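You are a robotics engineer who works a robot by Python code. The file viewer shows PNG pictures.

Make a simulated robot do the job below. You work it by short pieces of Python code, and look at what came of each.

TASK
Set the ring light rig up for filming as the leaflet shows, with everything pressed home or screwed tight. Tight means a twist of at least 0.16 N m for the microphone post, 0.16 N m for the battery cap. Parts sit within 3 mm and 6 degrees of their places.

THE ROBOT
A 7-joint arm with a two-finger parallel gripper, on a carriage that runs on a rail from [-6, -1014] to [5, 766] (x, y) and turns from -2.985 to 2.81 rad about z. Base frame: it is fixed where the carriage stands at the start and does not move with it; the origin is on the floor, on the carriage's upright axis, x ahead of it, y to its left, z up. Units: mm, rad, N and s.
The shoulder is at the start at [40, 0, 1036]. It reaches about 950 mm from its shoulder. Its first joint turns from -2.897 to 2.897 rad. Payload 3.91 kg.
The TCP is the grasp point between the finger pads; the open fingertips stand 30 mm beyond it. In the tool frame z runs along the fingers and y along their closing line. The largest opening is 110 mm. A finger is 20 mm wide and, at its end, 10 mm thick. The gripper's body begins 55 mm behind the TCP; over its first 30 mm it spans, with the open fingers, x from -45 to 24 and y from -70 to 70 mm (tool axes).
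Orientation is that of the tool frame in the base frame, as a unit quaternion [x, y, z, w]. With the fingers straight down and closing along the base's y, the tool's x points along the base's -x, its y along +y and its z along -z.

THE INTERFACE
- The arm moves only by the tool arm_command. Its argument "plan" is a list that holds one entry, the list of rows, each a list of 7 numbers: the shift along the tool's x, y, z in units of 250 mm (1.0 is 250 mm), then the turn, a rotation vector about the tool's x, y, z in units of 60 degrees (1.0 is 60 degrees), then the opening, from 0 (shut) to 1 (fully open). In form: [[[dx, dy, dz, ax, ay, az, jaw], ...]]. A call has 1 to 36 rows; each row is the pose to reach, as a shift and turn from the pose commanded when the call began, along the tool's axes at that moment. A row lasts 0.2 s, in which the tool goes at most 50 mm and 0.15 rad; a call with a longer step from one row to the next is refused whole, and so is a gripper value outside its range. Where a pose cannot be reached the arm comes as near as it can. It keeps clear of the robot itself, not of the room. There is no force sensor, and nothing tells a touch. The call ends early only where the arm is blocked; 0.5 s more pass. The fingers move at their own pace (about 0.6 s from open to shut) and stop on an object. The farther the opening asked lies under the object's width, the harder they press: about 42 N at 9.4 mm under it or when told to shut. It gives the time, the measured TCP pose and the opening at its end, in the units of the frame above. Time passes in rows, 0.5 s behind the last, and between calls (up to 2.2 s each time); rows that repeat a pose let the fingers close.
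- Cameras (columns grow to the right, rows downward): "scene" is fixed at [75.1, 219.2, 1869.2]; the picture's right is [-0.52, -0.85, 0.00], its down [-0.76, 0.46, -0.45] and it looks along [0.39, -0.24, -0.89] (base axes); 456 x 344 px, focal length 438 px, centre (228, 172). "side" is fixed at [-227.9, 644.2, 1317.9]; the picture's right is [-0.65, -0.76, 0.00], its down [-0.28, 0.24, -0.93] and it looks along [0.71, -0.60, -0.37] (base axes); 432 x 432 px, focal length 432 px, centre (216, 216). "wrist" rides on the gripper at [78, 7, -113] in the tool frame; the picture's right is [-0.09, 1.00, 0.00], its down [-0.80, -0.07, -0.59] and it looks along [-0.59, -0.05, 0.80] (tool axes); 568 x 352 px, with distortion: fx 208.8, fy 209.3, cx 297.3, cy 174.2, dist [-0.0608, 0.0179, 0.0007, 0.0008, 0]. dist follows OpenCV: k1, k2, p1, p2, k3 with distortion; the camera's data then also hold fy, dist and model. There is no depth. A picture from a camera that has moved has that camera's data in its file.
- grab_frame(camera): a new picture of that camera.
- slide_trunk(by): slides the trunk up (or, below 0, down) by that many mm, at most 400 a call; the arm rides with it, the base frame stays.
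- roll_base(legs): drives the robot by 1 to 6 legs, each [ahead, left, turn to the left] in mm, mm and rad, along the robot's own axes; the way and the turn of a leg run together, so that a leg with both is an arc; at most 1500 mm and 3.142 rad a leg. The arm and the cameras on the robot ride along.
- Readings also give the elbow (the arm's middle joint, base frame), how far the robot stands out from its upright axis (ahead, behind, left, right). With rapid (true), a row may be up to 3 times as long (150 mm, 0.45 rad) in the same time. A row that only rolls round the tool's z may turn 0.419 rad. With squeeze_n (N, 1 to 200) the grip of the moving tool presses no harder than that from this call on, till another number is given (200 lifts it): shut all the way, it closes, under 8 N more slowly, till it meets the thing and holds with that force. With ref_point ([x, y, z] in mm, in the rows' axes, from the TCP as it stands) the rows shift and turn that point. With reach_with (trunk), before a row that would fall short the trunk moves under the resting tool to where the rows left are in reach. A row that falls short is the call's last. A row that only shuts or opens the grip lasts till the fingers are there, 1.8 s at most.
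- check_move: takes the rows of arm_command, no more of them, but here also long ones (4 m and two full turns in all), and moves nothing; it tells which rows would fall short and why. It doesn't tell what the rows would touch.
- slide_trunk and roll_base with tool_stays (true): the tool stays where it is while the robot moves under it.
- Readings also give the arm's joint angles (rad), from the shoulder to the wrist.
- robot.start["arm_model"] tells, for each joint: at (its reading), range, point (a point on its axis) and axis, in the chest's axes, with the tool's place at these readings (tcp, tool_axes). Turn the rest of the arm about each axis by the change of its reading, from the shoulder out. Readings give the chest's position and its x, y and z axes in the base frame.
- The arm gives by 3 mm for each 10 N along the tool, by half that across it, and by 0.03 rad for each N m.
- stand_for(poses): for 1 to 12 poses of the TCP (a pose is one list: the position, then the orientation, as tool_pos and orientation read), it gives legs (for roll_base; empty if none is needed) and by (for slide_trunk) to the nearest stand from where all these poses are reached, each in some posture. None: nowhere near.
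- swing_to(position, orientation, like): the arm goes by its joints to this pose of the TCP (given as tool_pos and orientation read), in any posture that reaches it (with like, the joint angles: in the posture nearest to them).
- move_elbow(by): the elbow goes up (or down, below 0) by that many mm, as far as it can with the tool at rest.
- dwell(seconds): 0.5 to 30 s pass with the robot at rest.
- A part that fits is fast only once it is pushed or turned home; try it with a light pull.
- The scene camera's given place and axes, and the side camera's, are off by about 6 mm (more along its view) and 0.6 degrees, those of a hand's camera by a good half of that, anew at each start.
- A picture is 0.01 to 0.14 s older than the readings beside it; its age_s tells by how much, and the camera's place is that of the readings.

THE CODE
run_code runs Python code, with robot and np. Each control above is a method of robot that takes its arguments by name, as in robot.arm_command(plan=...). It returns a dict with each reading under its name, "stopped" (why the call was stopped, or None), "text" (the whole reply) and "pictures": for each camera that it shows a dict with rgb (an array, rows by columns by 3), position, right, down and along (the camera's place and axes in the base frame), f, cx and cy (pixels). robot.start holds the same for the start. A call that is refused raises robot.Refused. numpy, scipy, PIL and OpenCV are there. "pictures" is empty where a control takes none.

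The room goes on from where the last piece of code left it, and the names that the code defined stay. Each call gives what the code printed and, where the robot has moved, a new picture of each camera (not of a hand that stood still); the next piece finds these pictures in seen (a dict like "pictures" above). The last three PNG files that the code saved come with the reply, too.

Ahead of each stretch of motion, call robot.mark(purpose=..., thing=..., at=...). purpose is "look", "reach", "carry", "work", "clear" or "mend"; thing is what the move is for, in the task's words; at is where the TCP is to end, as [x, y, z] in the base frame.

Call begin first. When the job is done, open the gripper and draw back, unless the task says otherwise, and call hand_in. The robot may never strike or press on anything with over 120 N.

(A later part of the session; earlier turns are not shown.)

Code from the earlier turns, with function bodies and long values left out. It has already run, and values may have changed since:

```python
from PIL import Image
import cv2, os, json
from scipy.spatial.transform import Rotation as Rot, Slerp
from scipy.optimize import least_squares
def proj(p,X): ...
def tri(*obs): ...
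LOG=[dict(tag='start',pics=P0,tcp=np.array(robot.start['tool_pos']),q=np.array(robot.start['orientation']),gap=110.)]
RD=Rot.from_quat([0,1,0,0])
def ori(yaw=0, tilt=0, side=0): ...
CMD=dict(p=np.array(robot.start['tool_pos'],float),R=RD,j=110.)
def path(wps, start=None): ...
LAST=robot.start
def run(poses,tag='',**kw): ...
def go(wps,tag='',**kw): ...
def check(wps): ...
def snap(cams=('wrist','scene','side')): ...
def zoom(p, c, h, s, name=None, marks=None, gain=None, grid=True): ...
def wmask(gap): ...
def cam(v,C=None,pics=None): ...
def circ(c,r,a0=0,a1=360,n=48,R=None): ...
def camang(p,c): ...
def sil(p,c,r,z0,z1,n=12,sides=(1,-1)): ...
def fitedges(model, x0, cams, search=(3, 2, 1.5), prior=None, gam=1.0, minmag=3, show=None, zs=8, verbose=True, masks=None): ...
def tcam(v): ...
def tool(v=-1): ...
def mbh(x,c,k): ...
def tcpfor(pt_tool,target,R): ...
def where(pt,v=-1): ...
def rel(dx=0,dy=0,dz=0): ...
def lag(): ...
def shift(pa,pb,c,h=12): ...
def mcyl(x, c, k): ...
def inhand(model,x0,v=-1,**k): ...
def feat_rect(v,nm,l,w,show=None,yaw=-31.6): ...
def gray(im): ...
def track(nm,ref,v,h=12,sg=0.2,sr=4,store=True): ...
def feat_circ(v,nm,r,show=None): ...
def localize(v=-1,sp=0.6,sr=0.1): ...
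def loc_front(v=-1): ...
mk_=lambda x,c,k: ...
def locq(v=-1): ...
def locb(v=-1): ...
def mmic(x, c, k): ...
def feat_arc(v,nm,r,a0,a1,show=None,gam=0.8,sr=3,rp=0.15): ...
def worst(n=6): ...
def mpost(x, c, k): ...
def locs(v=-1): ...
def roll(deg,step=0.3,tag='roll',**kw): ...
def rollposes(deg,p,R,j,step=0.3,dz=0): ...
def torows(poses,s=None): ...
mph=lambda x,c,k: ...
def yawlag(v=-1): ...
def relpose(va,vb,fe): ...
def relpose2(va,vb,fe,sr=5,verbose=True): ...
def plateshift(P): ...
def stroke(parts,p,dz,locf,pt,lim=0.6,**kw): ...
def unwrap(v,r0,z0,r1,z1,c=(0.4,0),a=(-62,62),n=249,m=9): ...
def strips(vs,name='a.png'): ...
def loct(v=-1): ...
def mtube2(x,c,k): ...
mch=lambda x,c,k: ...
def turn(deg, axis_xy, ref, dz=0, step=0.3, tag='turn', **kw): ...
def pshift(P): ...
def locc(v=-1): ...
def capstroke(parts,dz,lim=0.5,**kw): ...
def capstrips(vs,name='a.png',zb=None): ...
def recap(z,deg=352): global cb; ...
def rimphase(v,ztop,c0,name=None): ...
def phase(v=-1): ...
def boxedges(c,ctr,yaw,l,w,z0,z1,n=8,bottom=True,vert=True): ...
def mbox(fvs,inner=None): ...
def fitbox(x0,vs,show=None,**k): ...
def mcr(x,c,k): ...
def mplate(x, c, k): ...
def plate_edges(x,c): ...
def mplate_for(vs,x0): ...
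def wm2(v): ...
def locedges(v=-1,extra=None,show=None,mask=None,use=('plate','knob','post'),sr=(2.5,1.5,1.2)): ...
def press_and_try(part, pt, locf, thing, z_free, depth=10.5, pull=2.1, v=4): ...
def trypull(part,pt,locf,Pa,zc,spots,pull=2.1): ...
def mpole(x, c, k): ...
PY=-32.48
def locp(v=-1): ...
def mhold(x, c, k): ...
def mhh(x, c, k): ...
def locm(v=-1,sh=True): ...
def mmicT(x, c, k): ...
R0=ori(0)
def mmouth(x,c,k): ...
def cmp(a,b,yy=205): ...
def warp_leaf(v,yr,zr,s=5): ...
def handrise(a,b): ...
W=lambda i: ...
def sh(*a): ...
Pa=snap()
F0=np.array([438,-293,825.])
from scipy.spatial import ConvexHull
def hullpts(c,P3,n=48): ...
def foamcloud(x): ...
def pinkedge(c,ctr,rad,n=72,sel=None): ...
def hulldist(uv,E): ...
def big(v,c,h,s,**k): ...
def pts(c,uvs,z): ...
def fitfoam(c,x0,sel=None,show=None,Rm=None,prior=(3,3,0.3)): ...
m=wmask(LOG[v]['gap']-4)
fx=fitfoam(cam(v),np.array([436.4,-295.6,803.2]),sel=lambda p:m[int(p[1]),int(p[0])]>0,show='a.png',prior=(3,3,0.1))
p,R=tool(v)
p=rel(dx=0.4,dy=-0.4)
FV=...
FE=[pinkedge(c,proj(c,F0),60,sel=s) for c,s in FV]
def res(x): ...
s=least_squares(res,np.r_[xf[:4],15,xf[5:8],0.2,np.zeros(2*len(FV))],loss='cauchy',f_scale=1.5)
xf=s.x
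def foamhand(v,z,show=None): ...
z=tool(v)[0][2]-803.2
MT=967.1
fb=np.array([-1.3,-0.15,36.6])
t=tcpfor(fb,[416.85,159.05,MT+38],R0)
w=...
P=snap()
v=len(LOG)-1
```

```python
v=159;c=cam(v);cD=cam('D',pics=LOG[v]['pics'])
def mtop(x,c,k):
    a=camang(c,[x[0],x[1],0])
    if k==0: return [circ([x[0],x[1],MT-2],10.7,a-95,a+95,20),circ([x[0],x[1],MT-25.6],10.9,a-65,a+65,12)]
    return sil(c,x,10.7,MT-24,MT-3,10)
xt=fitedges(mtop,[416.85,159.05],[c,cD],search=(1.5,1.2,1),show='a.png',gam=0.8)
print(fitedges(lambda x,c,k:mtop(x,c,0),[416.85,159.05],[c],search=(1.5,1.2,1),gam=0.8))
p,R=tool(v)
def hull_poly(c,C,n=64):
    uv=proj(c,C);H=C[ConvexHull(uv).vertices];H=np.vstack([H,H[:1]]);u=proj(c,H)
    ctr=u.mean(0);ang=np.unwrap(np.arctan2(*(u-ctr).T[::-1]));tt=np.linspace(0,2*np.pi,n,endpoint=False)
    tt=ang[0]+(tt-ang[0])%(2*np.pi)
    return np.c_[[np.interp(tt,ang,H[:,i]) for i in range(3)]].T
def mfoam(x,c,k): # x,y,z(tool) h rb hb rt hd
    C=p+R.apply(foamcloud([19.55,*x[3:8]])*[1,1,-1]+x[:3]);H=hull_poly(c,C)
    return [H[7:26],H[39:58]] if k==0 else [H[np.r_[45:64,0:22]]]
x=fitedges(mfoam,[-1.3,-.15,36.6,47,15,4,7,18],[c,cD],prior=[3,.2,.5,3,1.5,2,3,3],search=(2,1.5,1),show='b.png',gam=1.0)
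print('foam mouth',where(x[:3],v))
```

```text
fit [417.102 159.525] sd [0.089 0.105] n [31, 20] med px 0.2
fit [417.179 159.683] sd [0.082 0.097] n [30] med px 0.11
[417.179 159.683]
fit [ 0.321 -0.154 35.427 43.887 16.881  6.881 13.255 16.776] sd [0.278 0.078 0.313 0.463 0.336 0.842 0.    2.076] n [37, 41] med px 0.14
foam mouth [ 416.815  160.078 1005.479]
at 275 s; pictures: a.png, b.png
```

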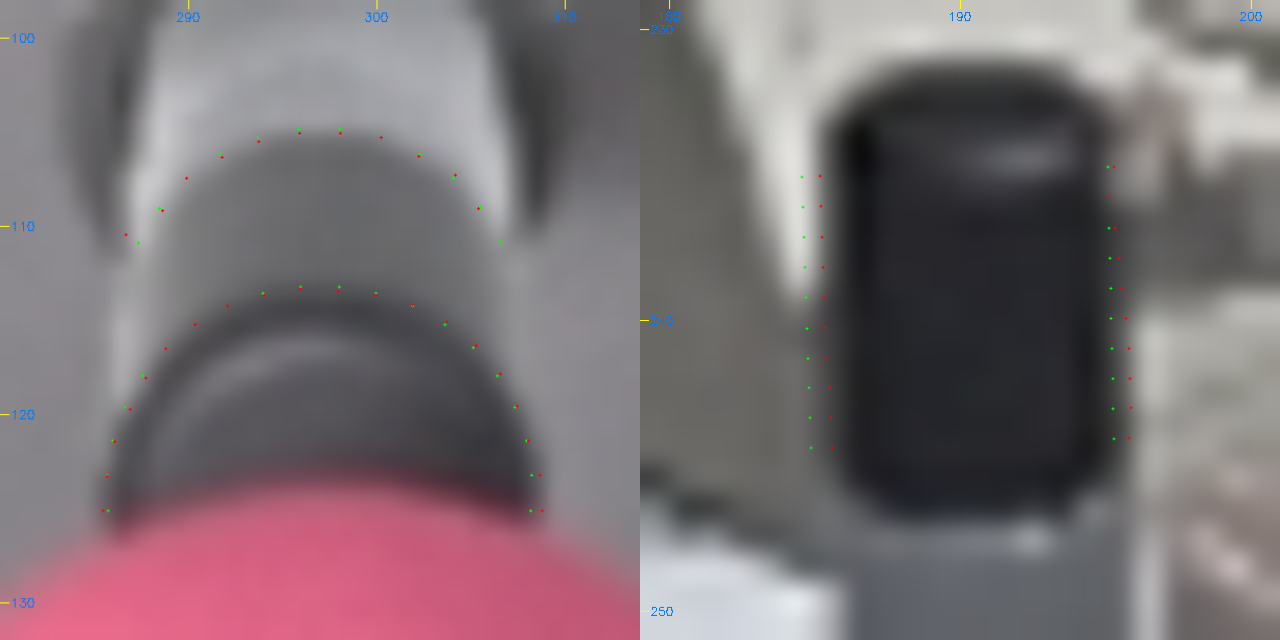

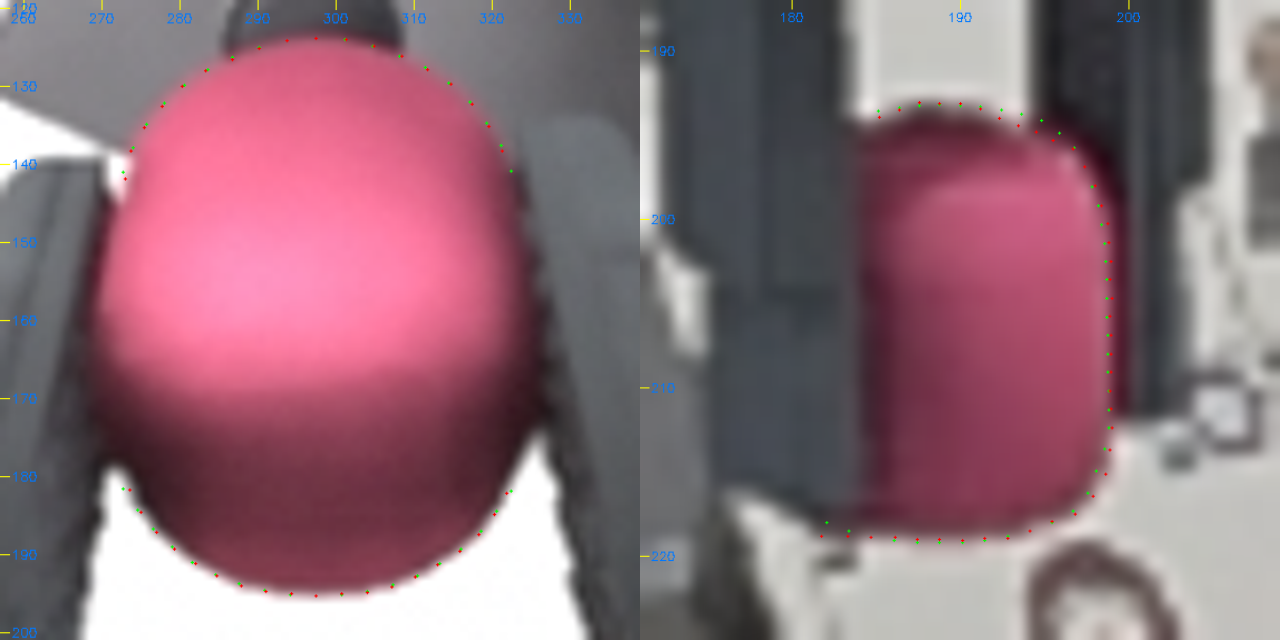

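```python
cD2=dict(cD);cD2['cx']=cD['cx']+0.55
print(fitedges(mtop,[417.1,159.6],[c,cD2],search=(1.5,1.2,1),gam=0.8))
for dy in (0,-0.4,0.4):
    cD3=dict(cD2);cD3['cy']=cD['cy']+dy
    x=fitedges(mfoam,[-1.,-.15,36.2,45,16.5,6,11,15],[c,cD3],prior=[3,.1,.3,3,1.5,2,3,3],search=(2,1.5,1),show='b.png',gam=1.0)
    print('foam mouth',where(x[:3],v))
# wrist only: near rim of the widest part (depends little on the profile)
x=fitedges(lambda x,c,k:[hull_poly(c,p+R.apply(foamcloud([19.55,45,*x[3:5],11,15])*[1,1,-1]+x[:3]))[39:58]],[-1,-.15,36.4,16,5],[c],prior=[3,.3,.3,1,1.5],search=(2,1.5,1),gam=1.0)
```

```text
fit [417.155 159.645] sd [0.083 0.092] n [31, 20] med px 0.1
[417.155 159.645]
fit [-1.001 -0.175 36.046 45.009 16.608  4.083  9.354 14.806] sd [0.196 0.061 0.327 0.6   0.708 0.6   1.067 1.053] n [38, 40] med px 0.1
foam mouth [ 418.136  160.061 1004.857]
fit [-1.221 -0.199 36.274 43.835 17.771  3.782 11.494 14.388] sd [0.223 0.068 0.267 0.591 0.581 0.645 0.962 1.145] n [38, 40] med px 0.1
foam mouth [ 418.355  160.038 1004.629]
fit [-0.714 -0.172 35.073 44.971 16.461  3.849  8.587 15.908] sd [0.201 0.062 0.569 0.807 1.048 0.733 1.236 1.136] n [38, 40] med px 0.1
foam mouth [ 417.851  160.061 1005.83 ]
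fit [-0.967 -0.185 36.408 16.     4.555] sd [0.403 0.093 0.298 1.    1.022] n [19] med px 0.09
at 275 s; pictures: b.png
```

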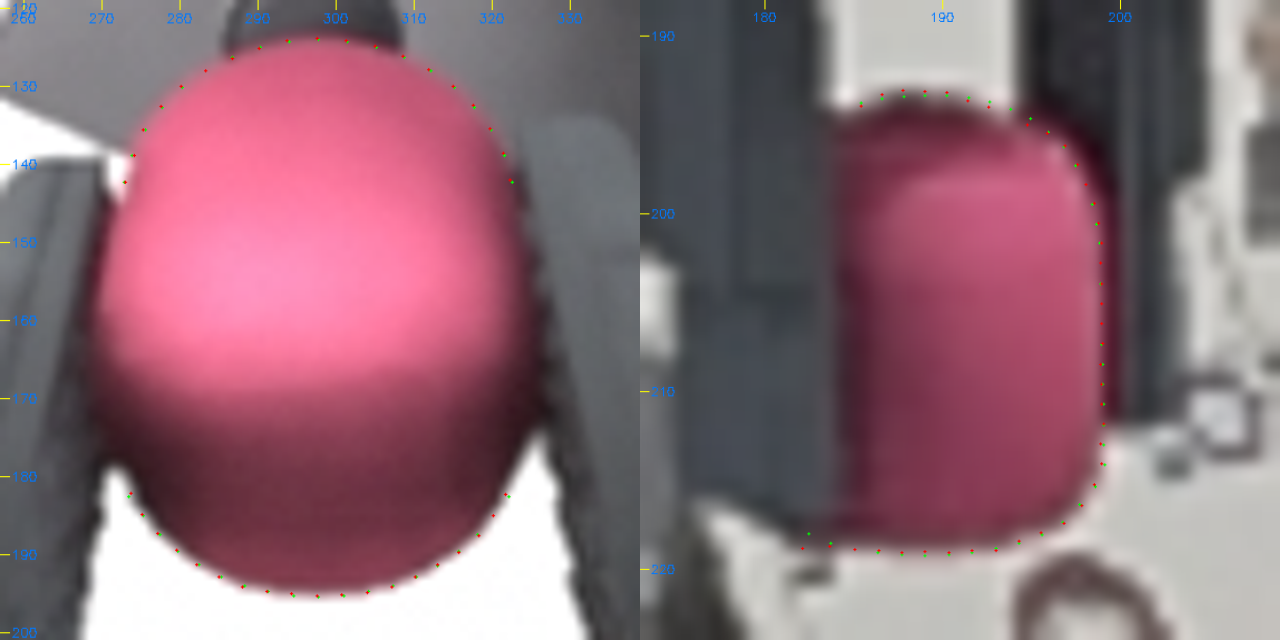

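```python
fb=np.array([-1.0,-0.18,36.3]);MX=np.array([417.15,159.65])
t=tcpfor(fb,[*MX,MT+4],R0)+[-0.5,0,0]
go([dict(p=t+[0,0,8],v=10,b=3),dict(p=t,v=4,hold=1)],'foam mouth')
P=snap();locm();print('mouth',where(fb),lag())
zoom(cam('D',pics=P),(190,235),(35,45),10,'b.png',gain=0.7)
```

```text
[160] foam mouth t=275.9 tcp=[ 417.   160.1 1007.6] err=[1.35 0.27 0.2 ] rerr(deg)=[0.115 0.115 0.   ] gap=37.6 stopped=None J=[-0.745, 0.185, -0.382, 2.063, 0.089, 0.909, 0.312]
foot [416.906 159.426  13.297]
loc 160 [-0.011 -0.16   0.192 -0.004  0.003 -0.012] res [ 0.2 -0.5  0.2  1.  -0.6 -0.2]
mouth [417.796 159.162 970.831] [1.35 0.27 0.2 ]
at 276 s; pictures: scene, wrist, side, b.png
```

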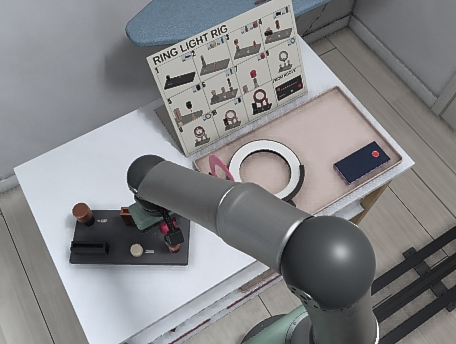

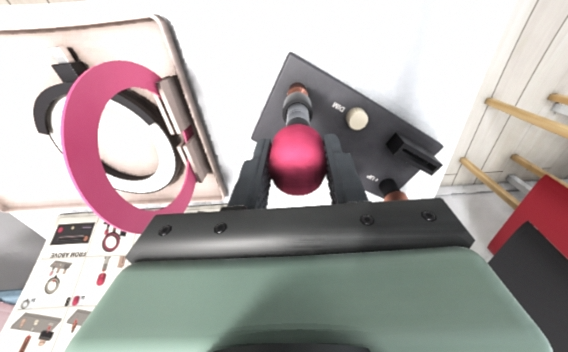

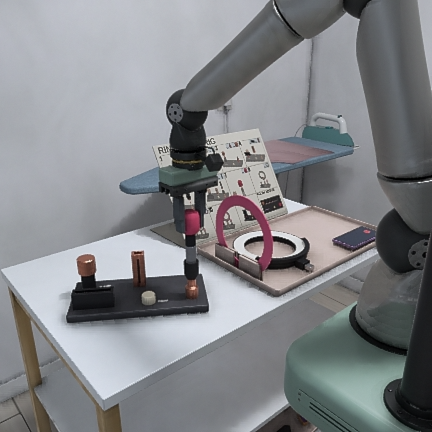

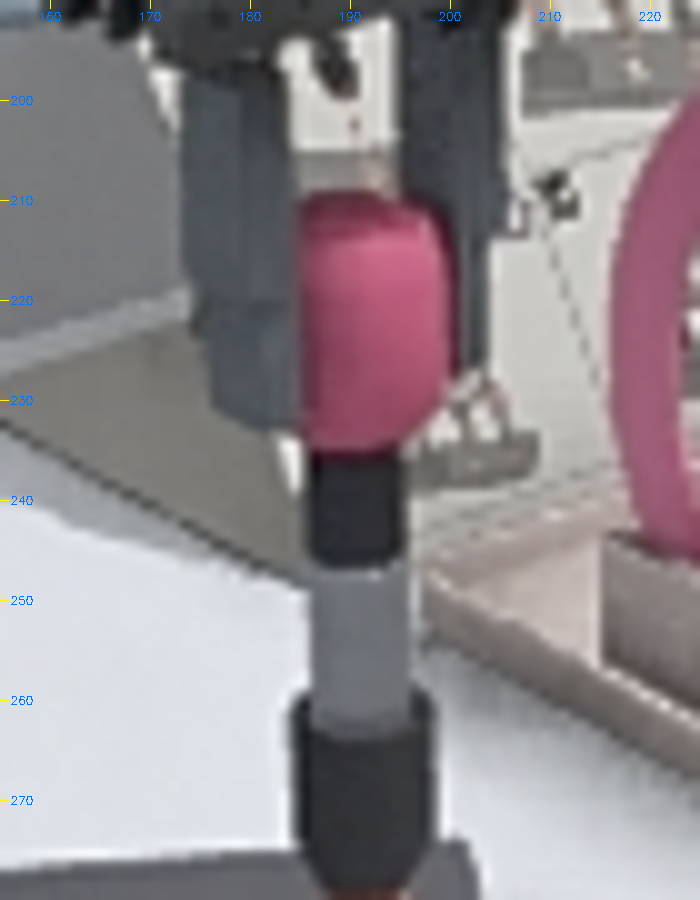

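```python
go([dict(p=rel(dx=-0.5,dy=0.25,dz=-2),v=2),dict(p=rel(dx=-0.5,dy=0.25,dz=-11),v=3)],'foam on')
P=snap();locm();print('mouth',where(fb),lag())
if where(fb)[2]<MT-5:
    go([dict(p=rel(dz=-21),v=6)],'foam down')
    P=snap();locm();print('mouth',where(fb),lag())
zoom(cam('D',pics=P),(190,245),(35,45),10,'b.png',gain=0.7)
```

```text
[161] foam on t=277.2 tcp=[414.9 160.1 996.7] err=[-0.25  0.02  0.3 ] rerr(deg)=[0.115 0.115 0.   ] gap=37.6 stopped=None J=[-0.742, 0.201, -0.377, 2.079, 0.099, 0.878, 0.307]
foot [416.339 158.983  13.301]
loc 161 [ 0.353  0.117  0.374  0.02  -0.032 -0.01 ] res [-0.2 -0.2  0.8  0.8 -0.3 -0.1]
mouth [416.573 160.006 959.953] [-0.25  0.02  0.3 ]
[162] foam down t=278.4 tcp=[415.5 160.5 975.6] err=[0.35 0.42 0.2 ] rerr(deg)=[0.115 0.    0.   ] gap=37.6 stopped=None J=[-0.733, 0.234, -0.368, 2.105, 0.115, 0.822, 0.293]
foot [416.929 159.214  13.302]
loc 162 [-0.05  -0.037  0.26   0.011  0.004 -0.012] res [ 0.1 -0.6  0.4  1.2 -0.5 -0.3]
mouth [416.222 159.762 939.374] [0.35 0.42 0.2 ]
at 278 s; pictures: scene, wrist, side, b.png
```

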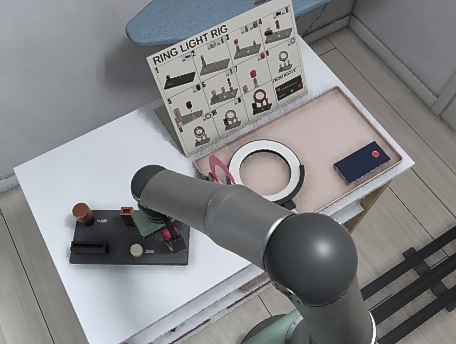

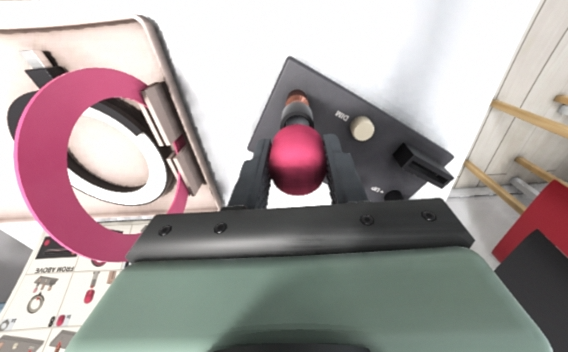

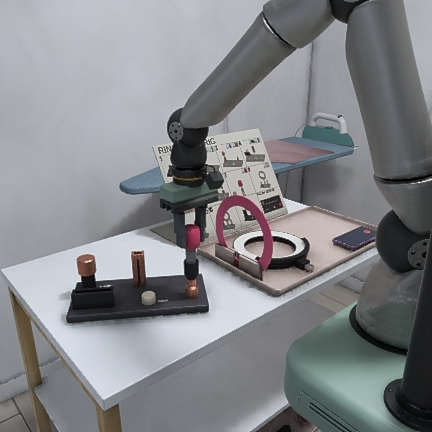

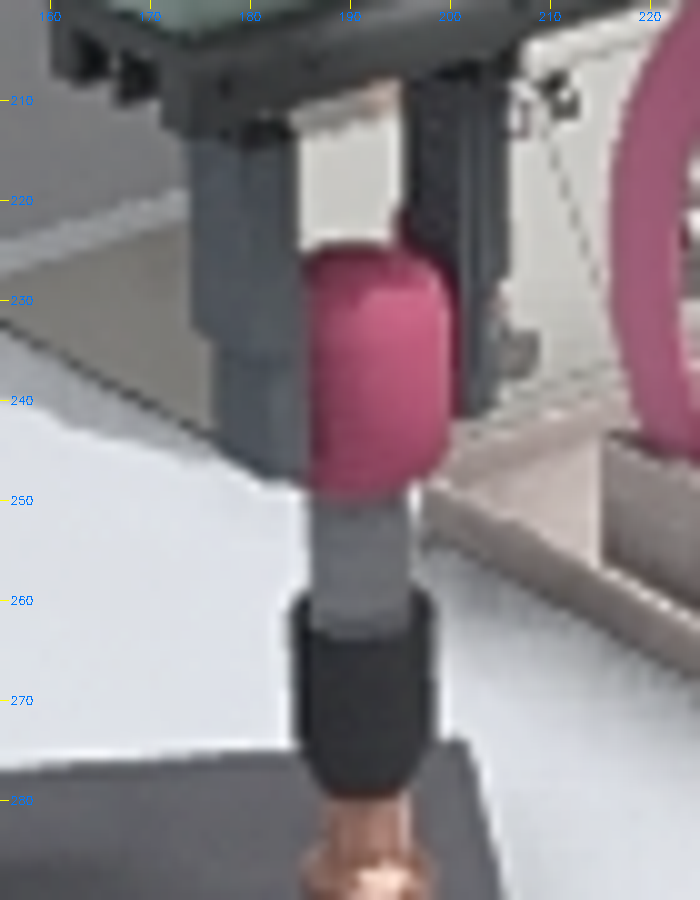

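```python
robot.mark(purpose='work',thing='foam windscreen',at=[415.5,159.8,968])
go([dict(p=rel(dx=0.3,dy=-0.2,dz=-12),v=4)],'foam press')
Pa=snap();locm();zc=tool()[0][2];print('mouth',where(fb),lag(),zc-CMD['p'][2])
print('slip',sh(LOG[162]['pics']['wrist'],Pa['wrist'],(297,182),(20,14)))
zoom(cam('D',pics=Pa),(190,245),(35,45),10,'b.png',gain=0.7)
```

```text
[163] foam press t=279.4 tcp=[415.3 159.3 974.6] err=[-0.15 -0.58 11.2 ] rerr(deg)=[0.115 0.    0.   ] gap=37.6 stopped=None J=[-0.728, 0.239, -0.367, 2.101, 0.122, 0.82, 0.286]
foot [417.035 158.966  13.299]
loc 163 [-0.067  0.049  0.125  0.019  0.008 -0.025] res [ 0.1 -0.5 -0.1  1.2 -0.1 -0.4]
mouth [416.796 159.754 938.95 ] [-0.15 -0.58 11.2 ] 11.851099367705615
slip [-0.006 -0.05   0.999]
at 279 s; pictures: scene, wrist, side, b.png
```

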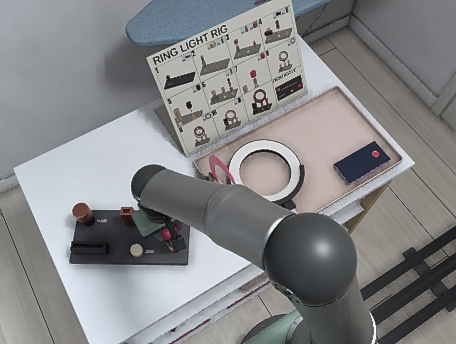

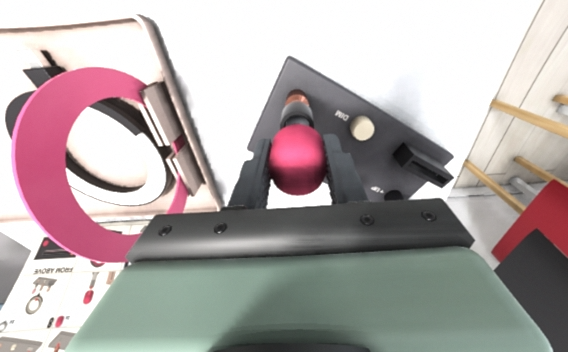

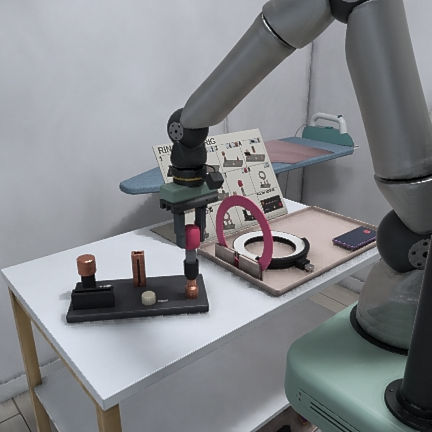

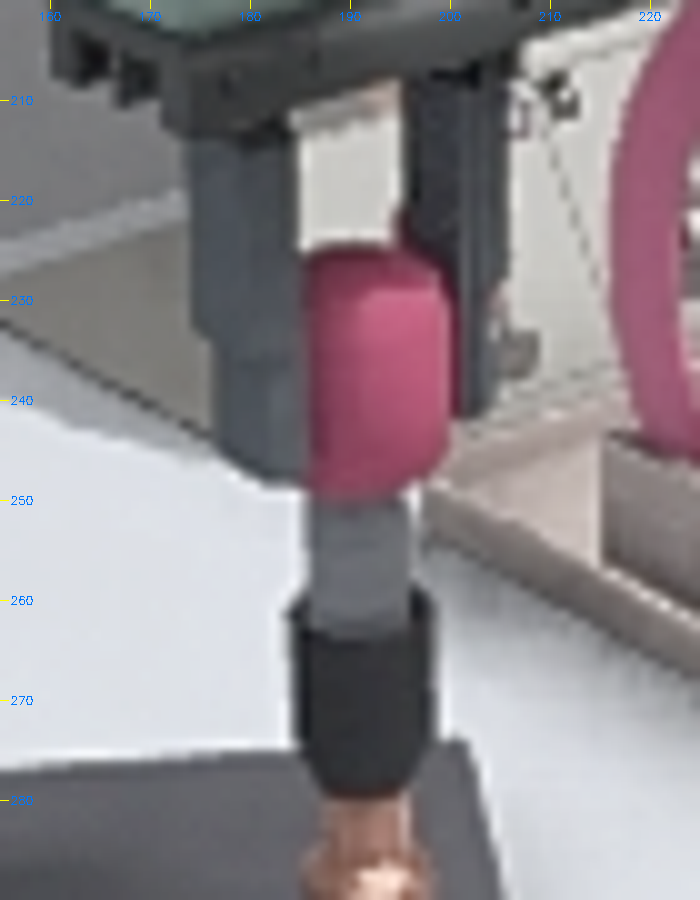

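```python
def leafcam(x):  # orthographic view: az, el, scale, u0, v0 ; input plate frame (u along the front to the right, w to the back, z up)
    a,e=np.radians(x[:2]);r=np.array([np.cos(a),np.sin(a),0]);up=np.array([-np.sin(a)*np.sin(e),np.cos(a)*np.sin(e),np.cos(e)])
    return lambda Q:np.c_[x[3]+x[2]*(np.atleast_2d(Q)@r),x[4]-x[2]*(np.atleast_2d(Q)@up)]
ca,sa=np.cos(np.radians(PY)),np.sin(np.radians(PY))
EB=np.array([ca,sa,0]);EU=np.array([sa,-ca,0])   # back, right (seen from the front)
def toplate(X): d=np.atleast_2d(X)-[502.5,237.4,819.5];return np.c_[d@EU,d@EB,d[:,2]]
print(toplate([[416.85,159.05,819.5],[457.7,242.5,838],[531.8,218.9,899.4],[519.9,335.5,855],[594.65,311.6,892]]))
img=warp_leaf(2,(-215,-425),(800,885),7)
hl,hw=144.5,69
cor=np.array([[-hl,-hw,-19.5],[hl,-hw,-19.5],[hl,hw,-19.5],[hl,hw,0]]);obs=np.array([[26,495],[431,562],[497,472],[498,452]])
s=least_squares(lambda x:(leafcam(x)(cor)-obs).ravel(),[18.6,28,1.475,260,450]);print(s.x,s.fun.round(1))
def ovl(img,x,box,k=3):
    f=leafcam(x);im=cv2.resize(img[box[1]:box[3],box[0]:box[2]],None,fx=k,fy=k,interpolation=cv2.INTER_CUBIC)
    def dr(Q,col,hull=True):
        uv=f(Q)
        if hull: uv=uv[ConvexHull(uv).vertices]
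        cv2.polylines(im,[((uv-box[:2])*k).astype(np.int32)],True,col,1)
    pp=toplate([416.85,159.05,819.5])[0]
    dr(np.array([[i*hl,j*hw,z] for i in(-1,1) for j in(-1,1) for z in(0,-19.5)]),(0,255,0))
    dr(foamcloud([19.55,45,16.6,4,9.4,14.8])+pp+[0,0,939-819.5],(0,255,255))
    dr(np.vstack([circ(pp+[0,0,z-819.5],r) for z,r in((864.1,10),(872,15.8),(903.8,15.8))]),(0,255,0))
    dr(np.vstack([circ(pp+[0,0,z-819.5],r) for z,r in((819.5,13.3),(843,13.3))]),(0,255,255))
    dr(np.vstack([circ(toplate([457.7,242.5,z])[0],13.5) for z in(819.5,838)]),(0,0,255))
    po=toplate([531.8,218.9,819.5])[0];dr(np.array([po+[i*13.7,j*10.15,z] for i in(-1,1) for j in(-1,1) for z in(0,79.9)]),(0,0,255))
    return im
Image.fromarray(ovl(img,s.x,[0,20,520,590],2)).save('a.png')
Image.fromarray(ovl(img,s.x,[230,260,520,590],4)).save('b.png')
```

```text
[[ 112.089  -30.178    0.   ]
 [  19.756  -40.531   18.5  ]
 [  -0.128   34.651   79.9  ]
 [ -92.099  -38.002   35.5  ]
 [-112.079   37.89    72.5  ]]
[ 19.646  27.125   1.48  262.272 459.586] [ 0.5  1.3 -1.6 -0.1  1.1  2.2  0.1 -3.5]
at 279 s; pictures: a.png, b.png
```

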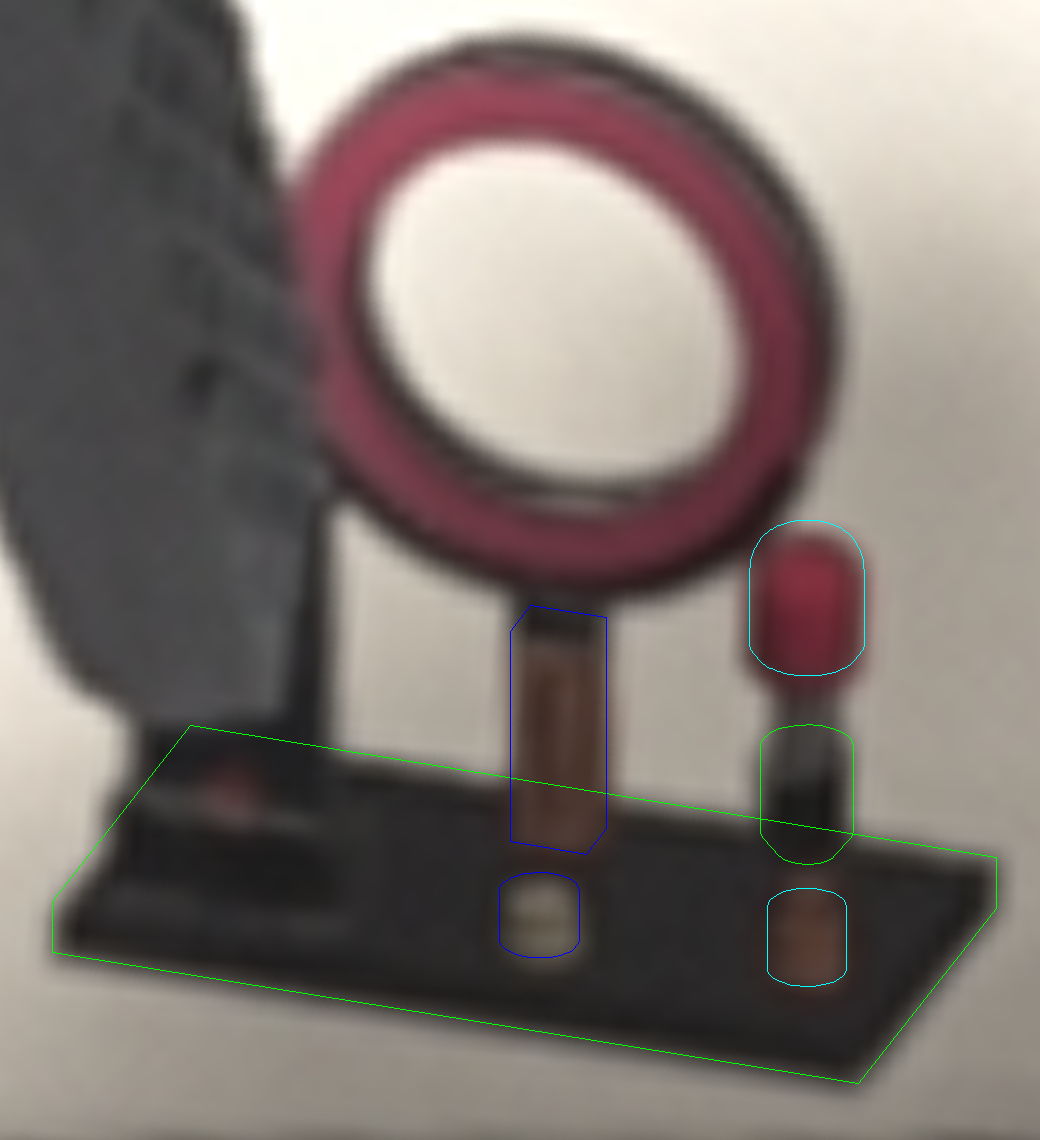

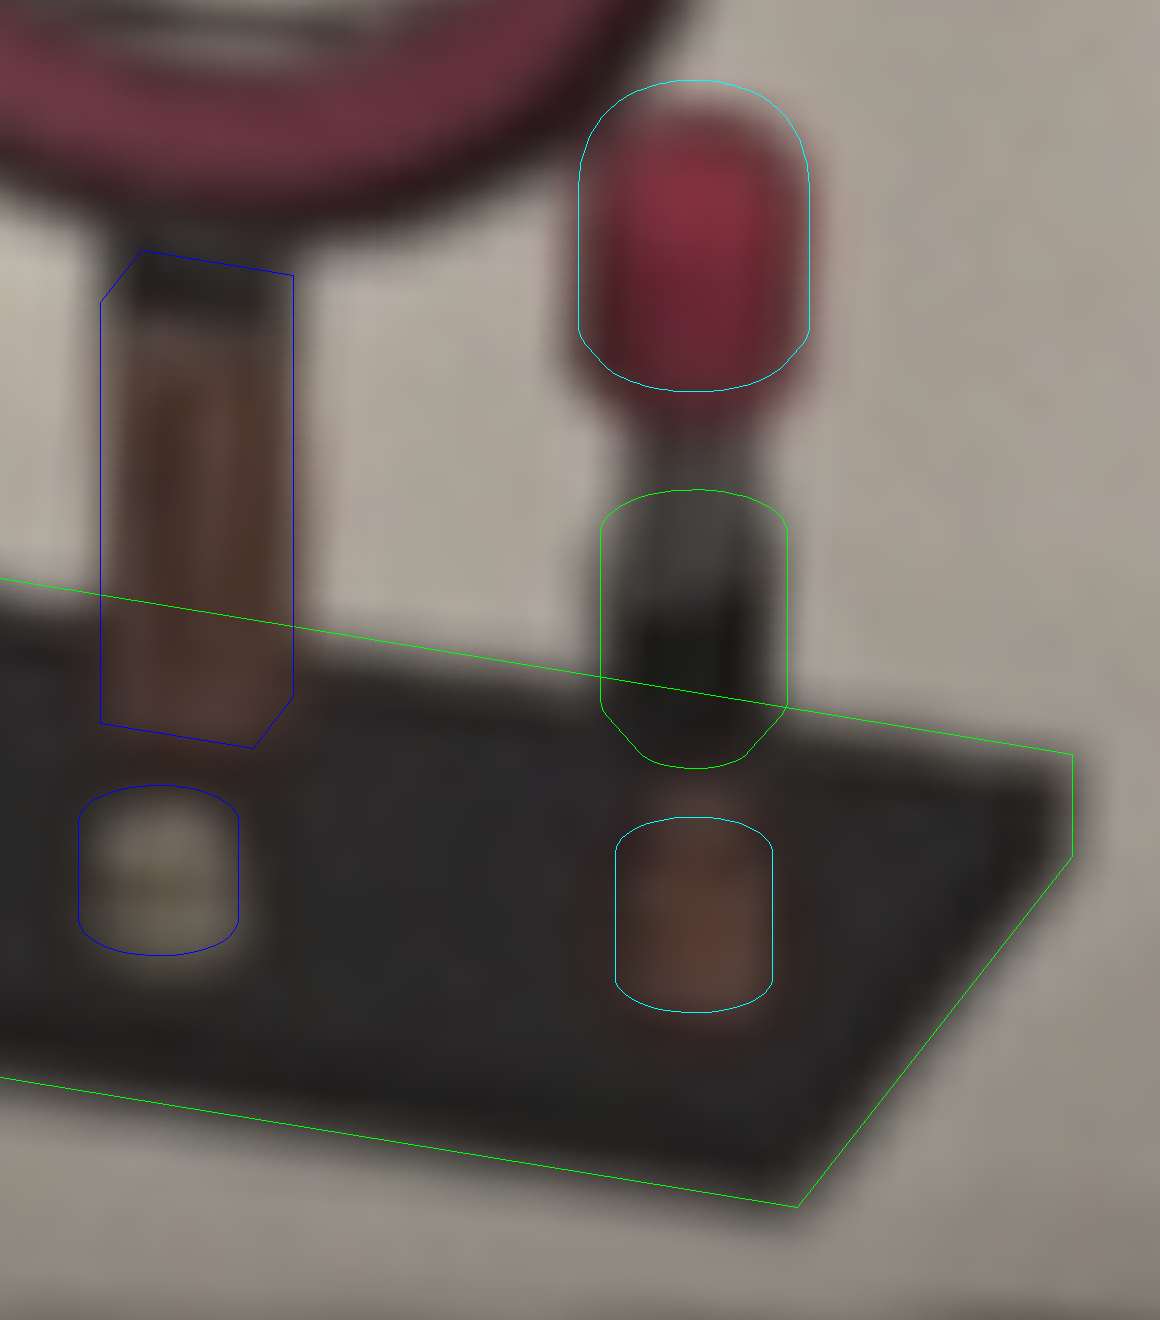

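```python
am=robot.start['arm_model']
AQ=np.array(am['at']);AP=np.array(am['point']);AA=np.array(am['axis']);AA/=np.linalg.norm(AA,axis=1)[:,None];ARG=np.array(am['range'])
ATR=Rot.from_matrix(np.array(am['tool_axes']).T);ATP=np.array(am['tcp'])
def fk(q,chest=(0,0,1036.3),head=0,allp=False):
    Rr=Rot.from_euler('z',head);t=np.array(chest,float);P=[]
    for i in range(7):
        P.append(t+Rr.apply(AP[i]));Ri=Rot.from_rotvec(AA[i]*(q[i]-AQ[i]));t=t+Rr.apply(AP[i]-Ri.apply(AP[i]));Rr=Rr*Ri
    p=t+Rr.apply(ATP);R=Rr*ATR
    return (p,R,np.array(P)) if allp else (p,R)
for i in (135,156,163):
    p,R,Pj=fk(LOG[i]['joints'],allp=True);print(p-LOG[i]['tcp'],(R*Rot.from_quat(LOG[i]['q']).inv()).as_rotvec(degrees=True))
print(Pj)
def ik(p,R,q0,wq=1.0,**kw):
    def r(q):
        a,b=fk(q,**kw);return np.r_[a-p,(b*R.inv()).as_rotvec()*300,wq*(q-q0)]
    s=least_squares(r,np.clip(q0,ARG[:,0]+1e-3,ARG[:,1]-1e-3),bounds=(ARG[:,0],ARG[:,1]));return s.x,np.linalg.norm(s.fun[:6])
# ring, first the annulus
cS=cam('S',pics=LOG[135]['pics']);cDD=cam('D',pics=LOG[135]['pics'])
def mring(x,c,k): # cx,cy,zf,ri,ro(white)
    A=RARC[k];return [circ(x[:3],x[3],*a,int(abs(a[1]-a[0])/5)+2) for a in A[0]]+[circ(x[:3],x[4],*a,int(abs(a[1]-a[0])/5)+2) for a in A[1]]
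RC=[cS,cam(15),cam(156),cam(157),cam(105),cam(135),cam(159),cam(3)]
RARC=[([(-100,100)],[(-100,60)]),([(60,130)],[(60,100)]),([(60,140)],[(-100,-60)]),([(60,140)],[]),([(-90,30)],[(-100,-20)]),([(-100,60)],[(-95,-10)]),([(-80,50)],[(-100,20)]),([],[(-80,0)])]
RM=[None]+[wmask(LOG[v]['gap']) for v in (15,156,157,105,135,159,3)]
xr=fitedges(mring,[475,-148,822,69.8,95],RC,search=(4,3,2,1.2),show='a.png',masks=RM)
```

```text
[ 1.022 -0.02   0.845] [-0.005 -0.032  0.035]
[-0.436 -0.058 -0.201] [ 0.004 -0.089  0.066]
[ 1.804  1.197 -0.554] [0.112 0.05  0.075]
[[  40.       0.     876.3  ]
 [  40.       0.    1036.3  ]
 [  60.134   17.995 1147.07 ]
 [ 141.796   72.59  1397.148]
 [ 245.791  108.279 1345.992]
 [ 417.269  159.68  1179.045]
 [ 417.208  159.963 1109.045]]
fit [ 474.412 -146.963  823.102   69.327   96.881] sd [0.131 0.133 0.143 0.086 0.141] n [76, 7, 12, 10, 32, 22, 26, 16] med px 0.28
at 279 s; pictures: none, as the robot has not moved
```

```python
im=Image.open('a.png');print(im.size);im.resize((im.size[0]*3//5,im.size[1]*3//5)).save('b.png')
# corners of the stem and the plug, by hand, in two near views
c15,c16,c156,c157,c117=cam(15),cam(16),cam(156),cam(157),cam(117)
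for nm,o in dict(stem_top_R=[(c15,(414.5,105.5)),(c16,(458.7,138.0)),(c117,(509.5,181))],stem_top_L=[(c15,(442.5,104)),(c16,(496.5,136)),(c117,(512.3,195))],stem_bot_R=[(c15,(405.3,99.5)),(c16,(442.3,126.5)),(c117,(496.7,170.7))],plug_top_R=[(c15,(423,82)),(c16,(473,107.7)),(c117,(526,172.7))],plug_top_L=[(c15,(439,81.5)),(c16,(495.3,106.5)),(c117,(527,181.5))],plug_root=[(c15,(418.7,102)),(c16,(464,132))]).items(): print(nm,tri(*o))
Image.fromarray(np.hstack([zoom(c156,(478,95),(40,40),9,gain=0.7),zoom(c157,(528,115),(40,40),9,gain=0.7)])).save('c.png')
```

```text
(1280, 2560)
stem_top_R (array([ 349.981, -157.735,  822.655]), [0.36, 0.67, 0.2])
stem_top_L (array([ 349.886, -132.415,  823.379]), [0.49, 0.96, 0.67])
stem_bot_R (array([ 349.793, -158.622,  804.432]), [0.44, 0.55, 0.06])
plug_top_R (array([ 330.954, -151.949,  817.315]), [0.29, 1.04, 0.41])
plug_top_L (array([ 331.189, -137.712,  817.852]), [0.49, 1.17, 0.34])
plug_root (array([ 348.093, -152.285,  818.803]), [0.67, 0.92])
at 279 s; pictures: b.png, c.png
```

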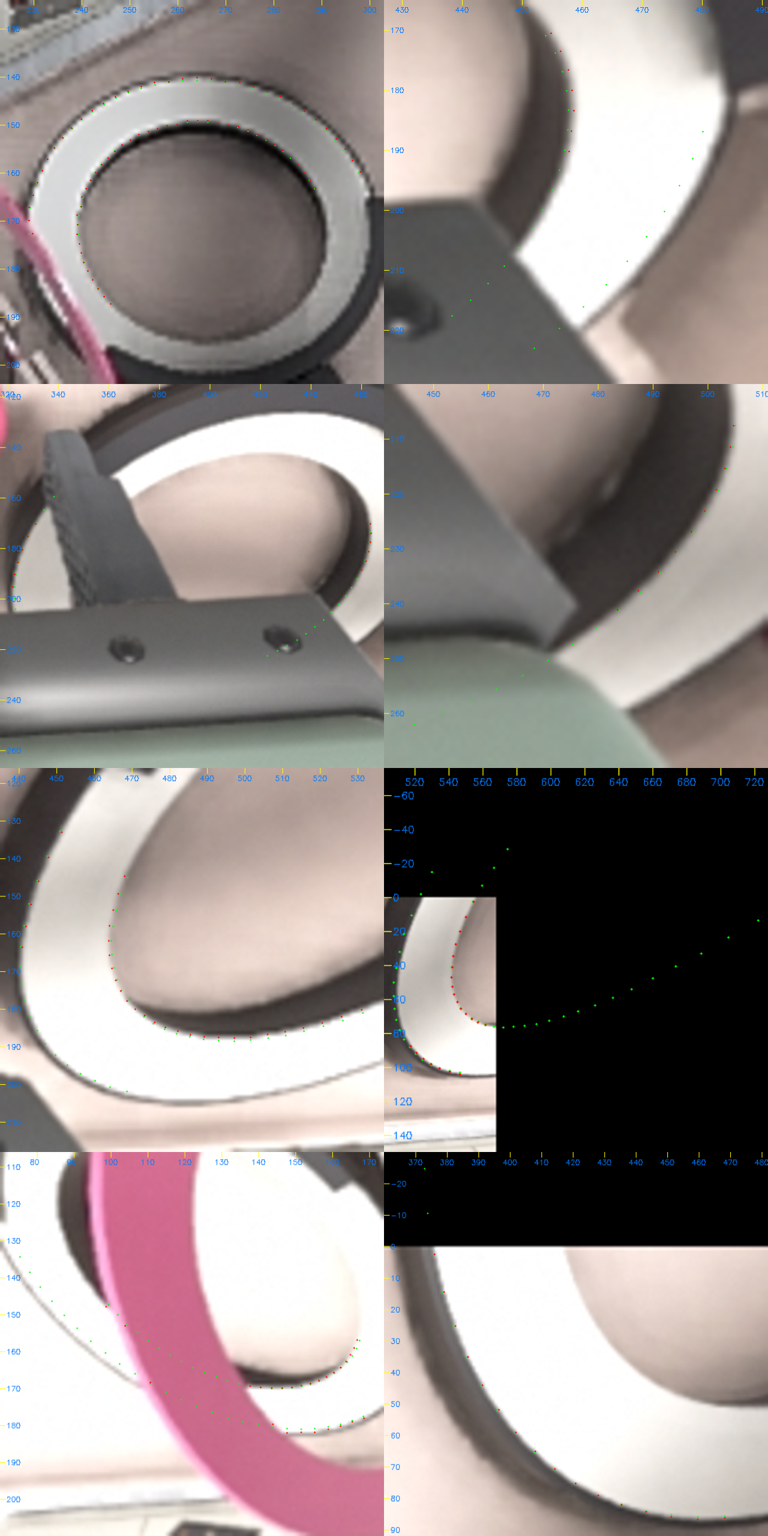

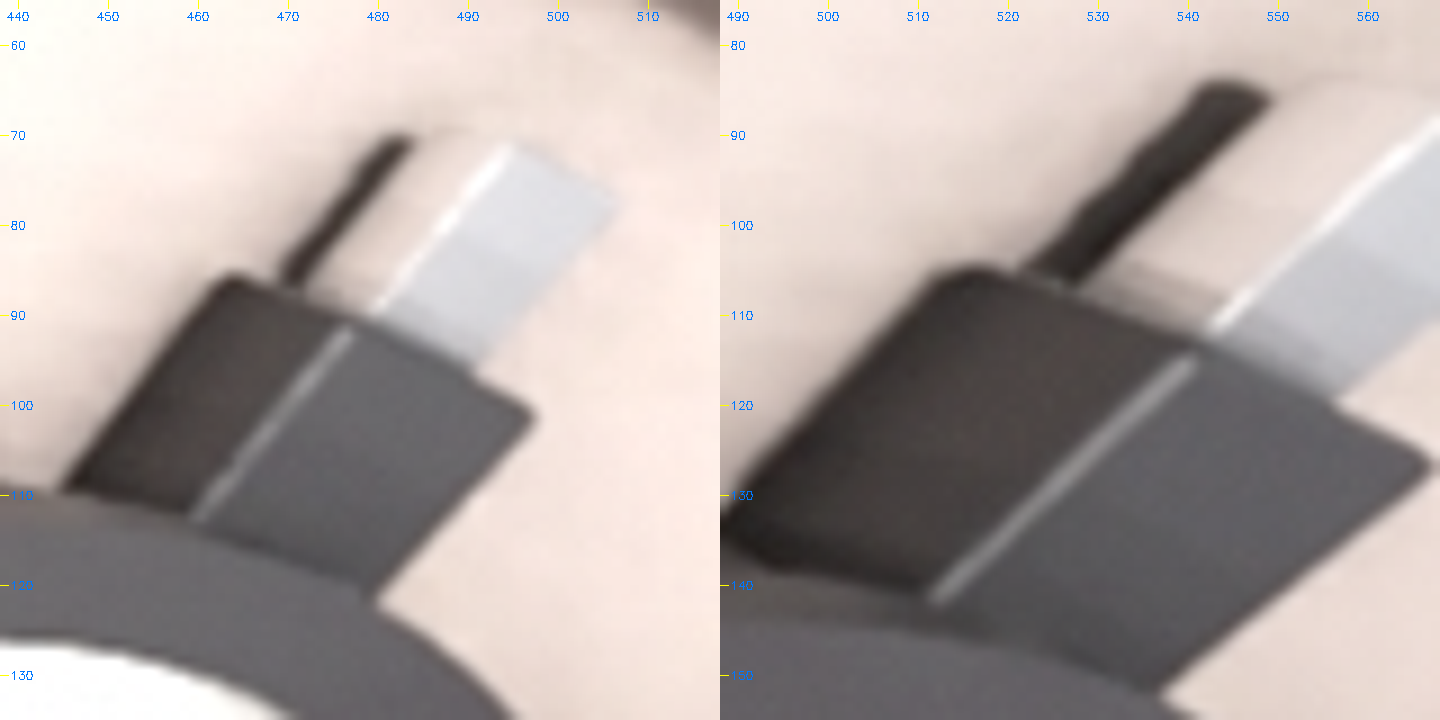

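```python
RCEN=np.array([474.4,-147.0,813.2]);RYAW=-0.8
RG=ori(-90+RYAW);PG=RCEN+Rot.from_euler('z',RYAW,degrees=True).apply([83.2,0,0])+[0,0,22.5]
RH=Rot.from_matrix(np.c_[np.cross([0,0,1],EB),[0,0,1],EB])   # tool level, pointing to the plate's back, closing line upright
POLE3=np.array([531.8,218.9,899.4])
PF=POLE3+[0,0,125+83.2]-22.5*EB;print(PG,PF,(RH*RG.inv()).as_rotvec(degrees=True))
def sim(wps,q0=None,step=2,**kw):
    q=np.array(q0 if q0 is not None else LAST['joint angles']);out=[]
    for k,(p,R,j) in enumerate(path(wps)):
        q2,e=ik(p,R,q,wq=0.5,**kw);dq=abs(q2-q).max();q=q2;out.append(q)
        if k%step==0: print(k,p.round(0),q.round(2),'err',round(e,1),'dq',round(dq,2),'elbow',fk(q,allp=True,**kw)[2][3].round(0))
    return out
def slerp(Ra,Rb,t): return Ra*Rot.from_rotvec((Ra.inv()*Rb).as_rotvec()*t)
w=[dict(p=[416,160,1070],b=30),dict(p=[500,-60,1075],R=ori(-60),b=60),dict(p=PG+[0,0,90],R=RG,b=20),dict(p=PG),dict(p=PG+[-10,0,190],b=60),dict(p=[545,0,1190],R=slerp(RG,RH,0.35),b=100),dict(p=PF+[0,0,110],R=RH,b=30),dict(p=PF)]
qs=sim(w);check(w)
```

```text
[ 557.592 -148.162  835.7  ] [ 512.819  230.983 1107.6  ] [-26.043 -87.137 -24.824]
0 [ 416.  160. 1005.] [-0.74  0.18 -0.37  2.07  0.09  0.9   0.32] err 0.0 dq 0.08 elbow [ 126.   60. 1403.]
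2 [ 423.  143. 1069.] [-0.73  0.1  -0.4   1.97  0.04  1.08  0.39] err 0.0 dq 0.06 elbow [ 104.   38. 1411.]
4 [ 443.   90. 1072.] [-0.66  0.11 -0.48  1.95  0.06  1.09  0.49] err 0.0 dq 0.05 elbow [ 111.   33. 1410.]
6 [ 463.   36. 1073.] [-0.59  0.15 -0.55  1.91  0.09  1.1   0.59] err 0.0 dq 0.05 elbow [ 125.   33. 1407.]
8 [ 484.  -17. 1073.] [-0.51  0.21 -0.62  1.85  0.14  1.12  0.68] err 0.0 dq 0.04 elbow [ 147.   34. 1401.]
10 [ 506.  -66. 1054.] [-0.42  0.32 -0.67  1.8   0.22  1.1   0.77] err 0.0 dq 0.06 elbow [ 184.   38. 1388.]
12 [ 533. -110.  990.] [-0.3   0.5  -0.68  1.76  0.36  1.01  0.84] err 0.0 dq 0.09 elbow [ 245.   38. 1356.]
14 [ 557. -147.  919.] [-0.19  0.68 -0.66  1.7   0.5   0.93  0.92] err 0.0 dq 0.09 elbow [ 302.   28. 1313.]
16 [ 558. -148.  836.] [-0.13  0.81 -0.57  1.73  0.59  0.78  0.86] err 0.0 dq 0.07 elbow [ 338.   19. 1275.]
18 [ 553. -148.  921.] [-0.19  0.67 -0.66  1.72  0.49  0.93  0.92] err 0.0 dq 0.08 elbow [ 299.   27. 1315.]
20 [ 549. -143. 1006.] [-0.25  0.55 -0.73  1.65  0.4   1.09  1.  ] err 0.0 dq 0.08 elbow [ 262.   31. 1346.]
22 [ 547. -100. 1079.] [-0.45  0.35 -0.8   1.73  0.29  1.    1.2 ] err 0.0 dq 0.13 elbow [ 192.   43. 1384.]
24 [ 545.  -42. 1141.] [-0.72  0.15 -0.84  1.79  0.02  0.86  1.59] err 0.0 dq 0.22 elbow [ 121.   34. 1408.]
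26 [ 541.   22. 1181.] [-0.91  0.   -0.74  1.86 -0.45  0.77  2.18] err 0.0 dq 0.3 elbow [  78.    7. 1416.]
28 [ 535.   74. 1198.] [-0.99 -0.04 -0.6   1.96 -0.96  0.78  2.79] err 0.0 dq 0.3 elbow [  67.    2. 1417.]
30 [ 527.  130. 1206.] [ 1.17 -0.42  1.47  2.   -0.86  0.55  3.  ] err 0.0 dq 0.33 elbow [  16.  153. 1385.]
32 [ 519.  186. 1212.] [ 1.25 -0.9   1.42  1.98 -0.52  0.42  3.  ] err 0.0 dq 0.22 elbow [ -17.  290. 1278.]
34 [ 513.  231. 1193.] [ 1.3  -1.26  1.38  1.94 -0.23  0.43  3.  ] err 0.0 dq 0.16 elbow [ -20.  357. 1159.]
36 [ 513.  231. 1108.] [ 1.31 -1.46  1.46  2.01 -0.02  0.37  3.  ] err 0.0 dq 0.11 elbow [ -20.  374. 1084.]
every row is in reach
at 279 s; pictures: scene, wrist, side
```

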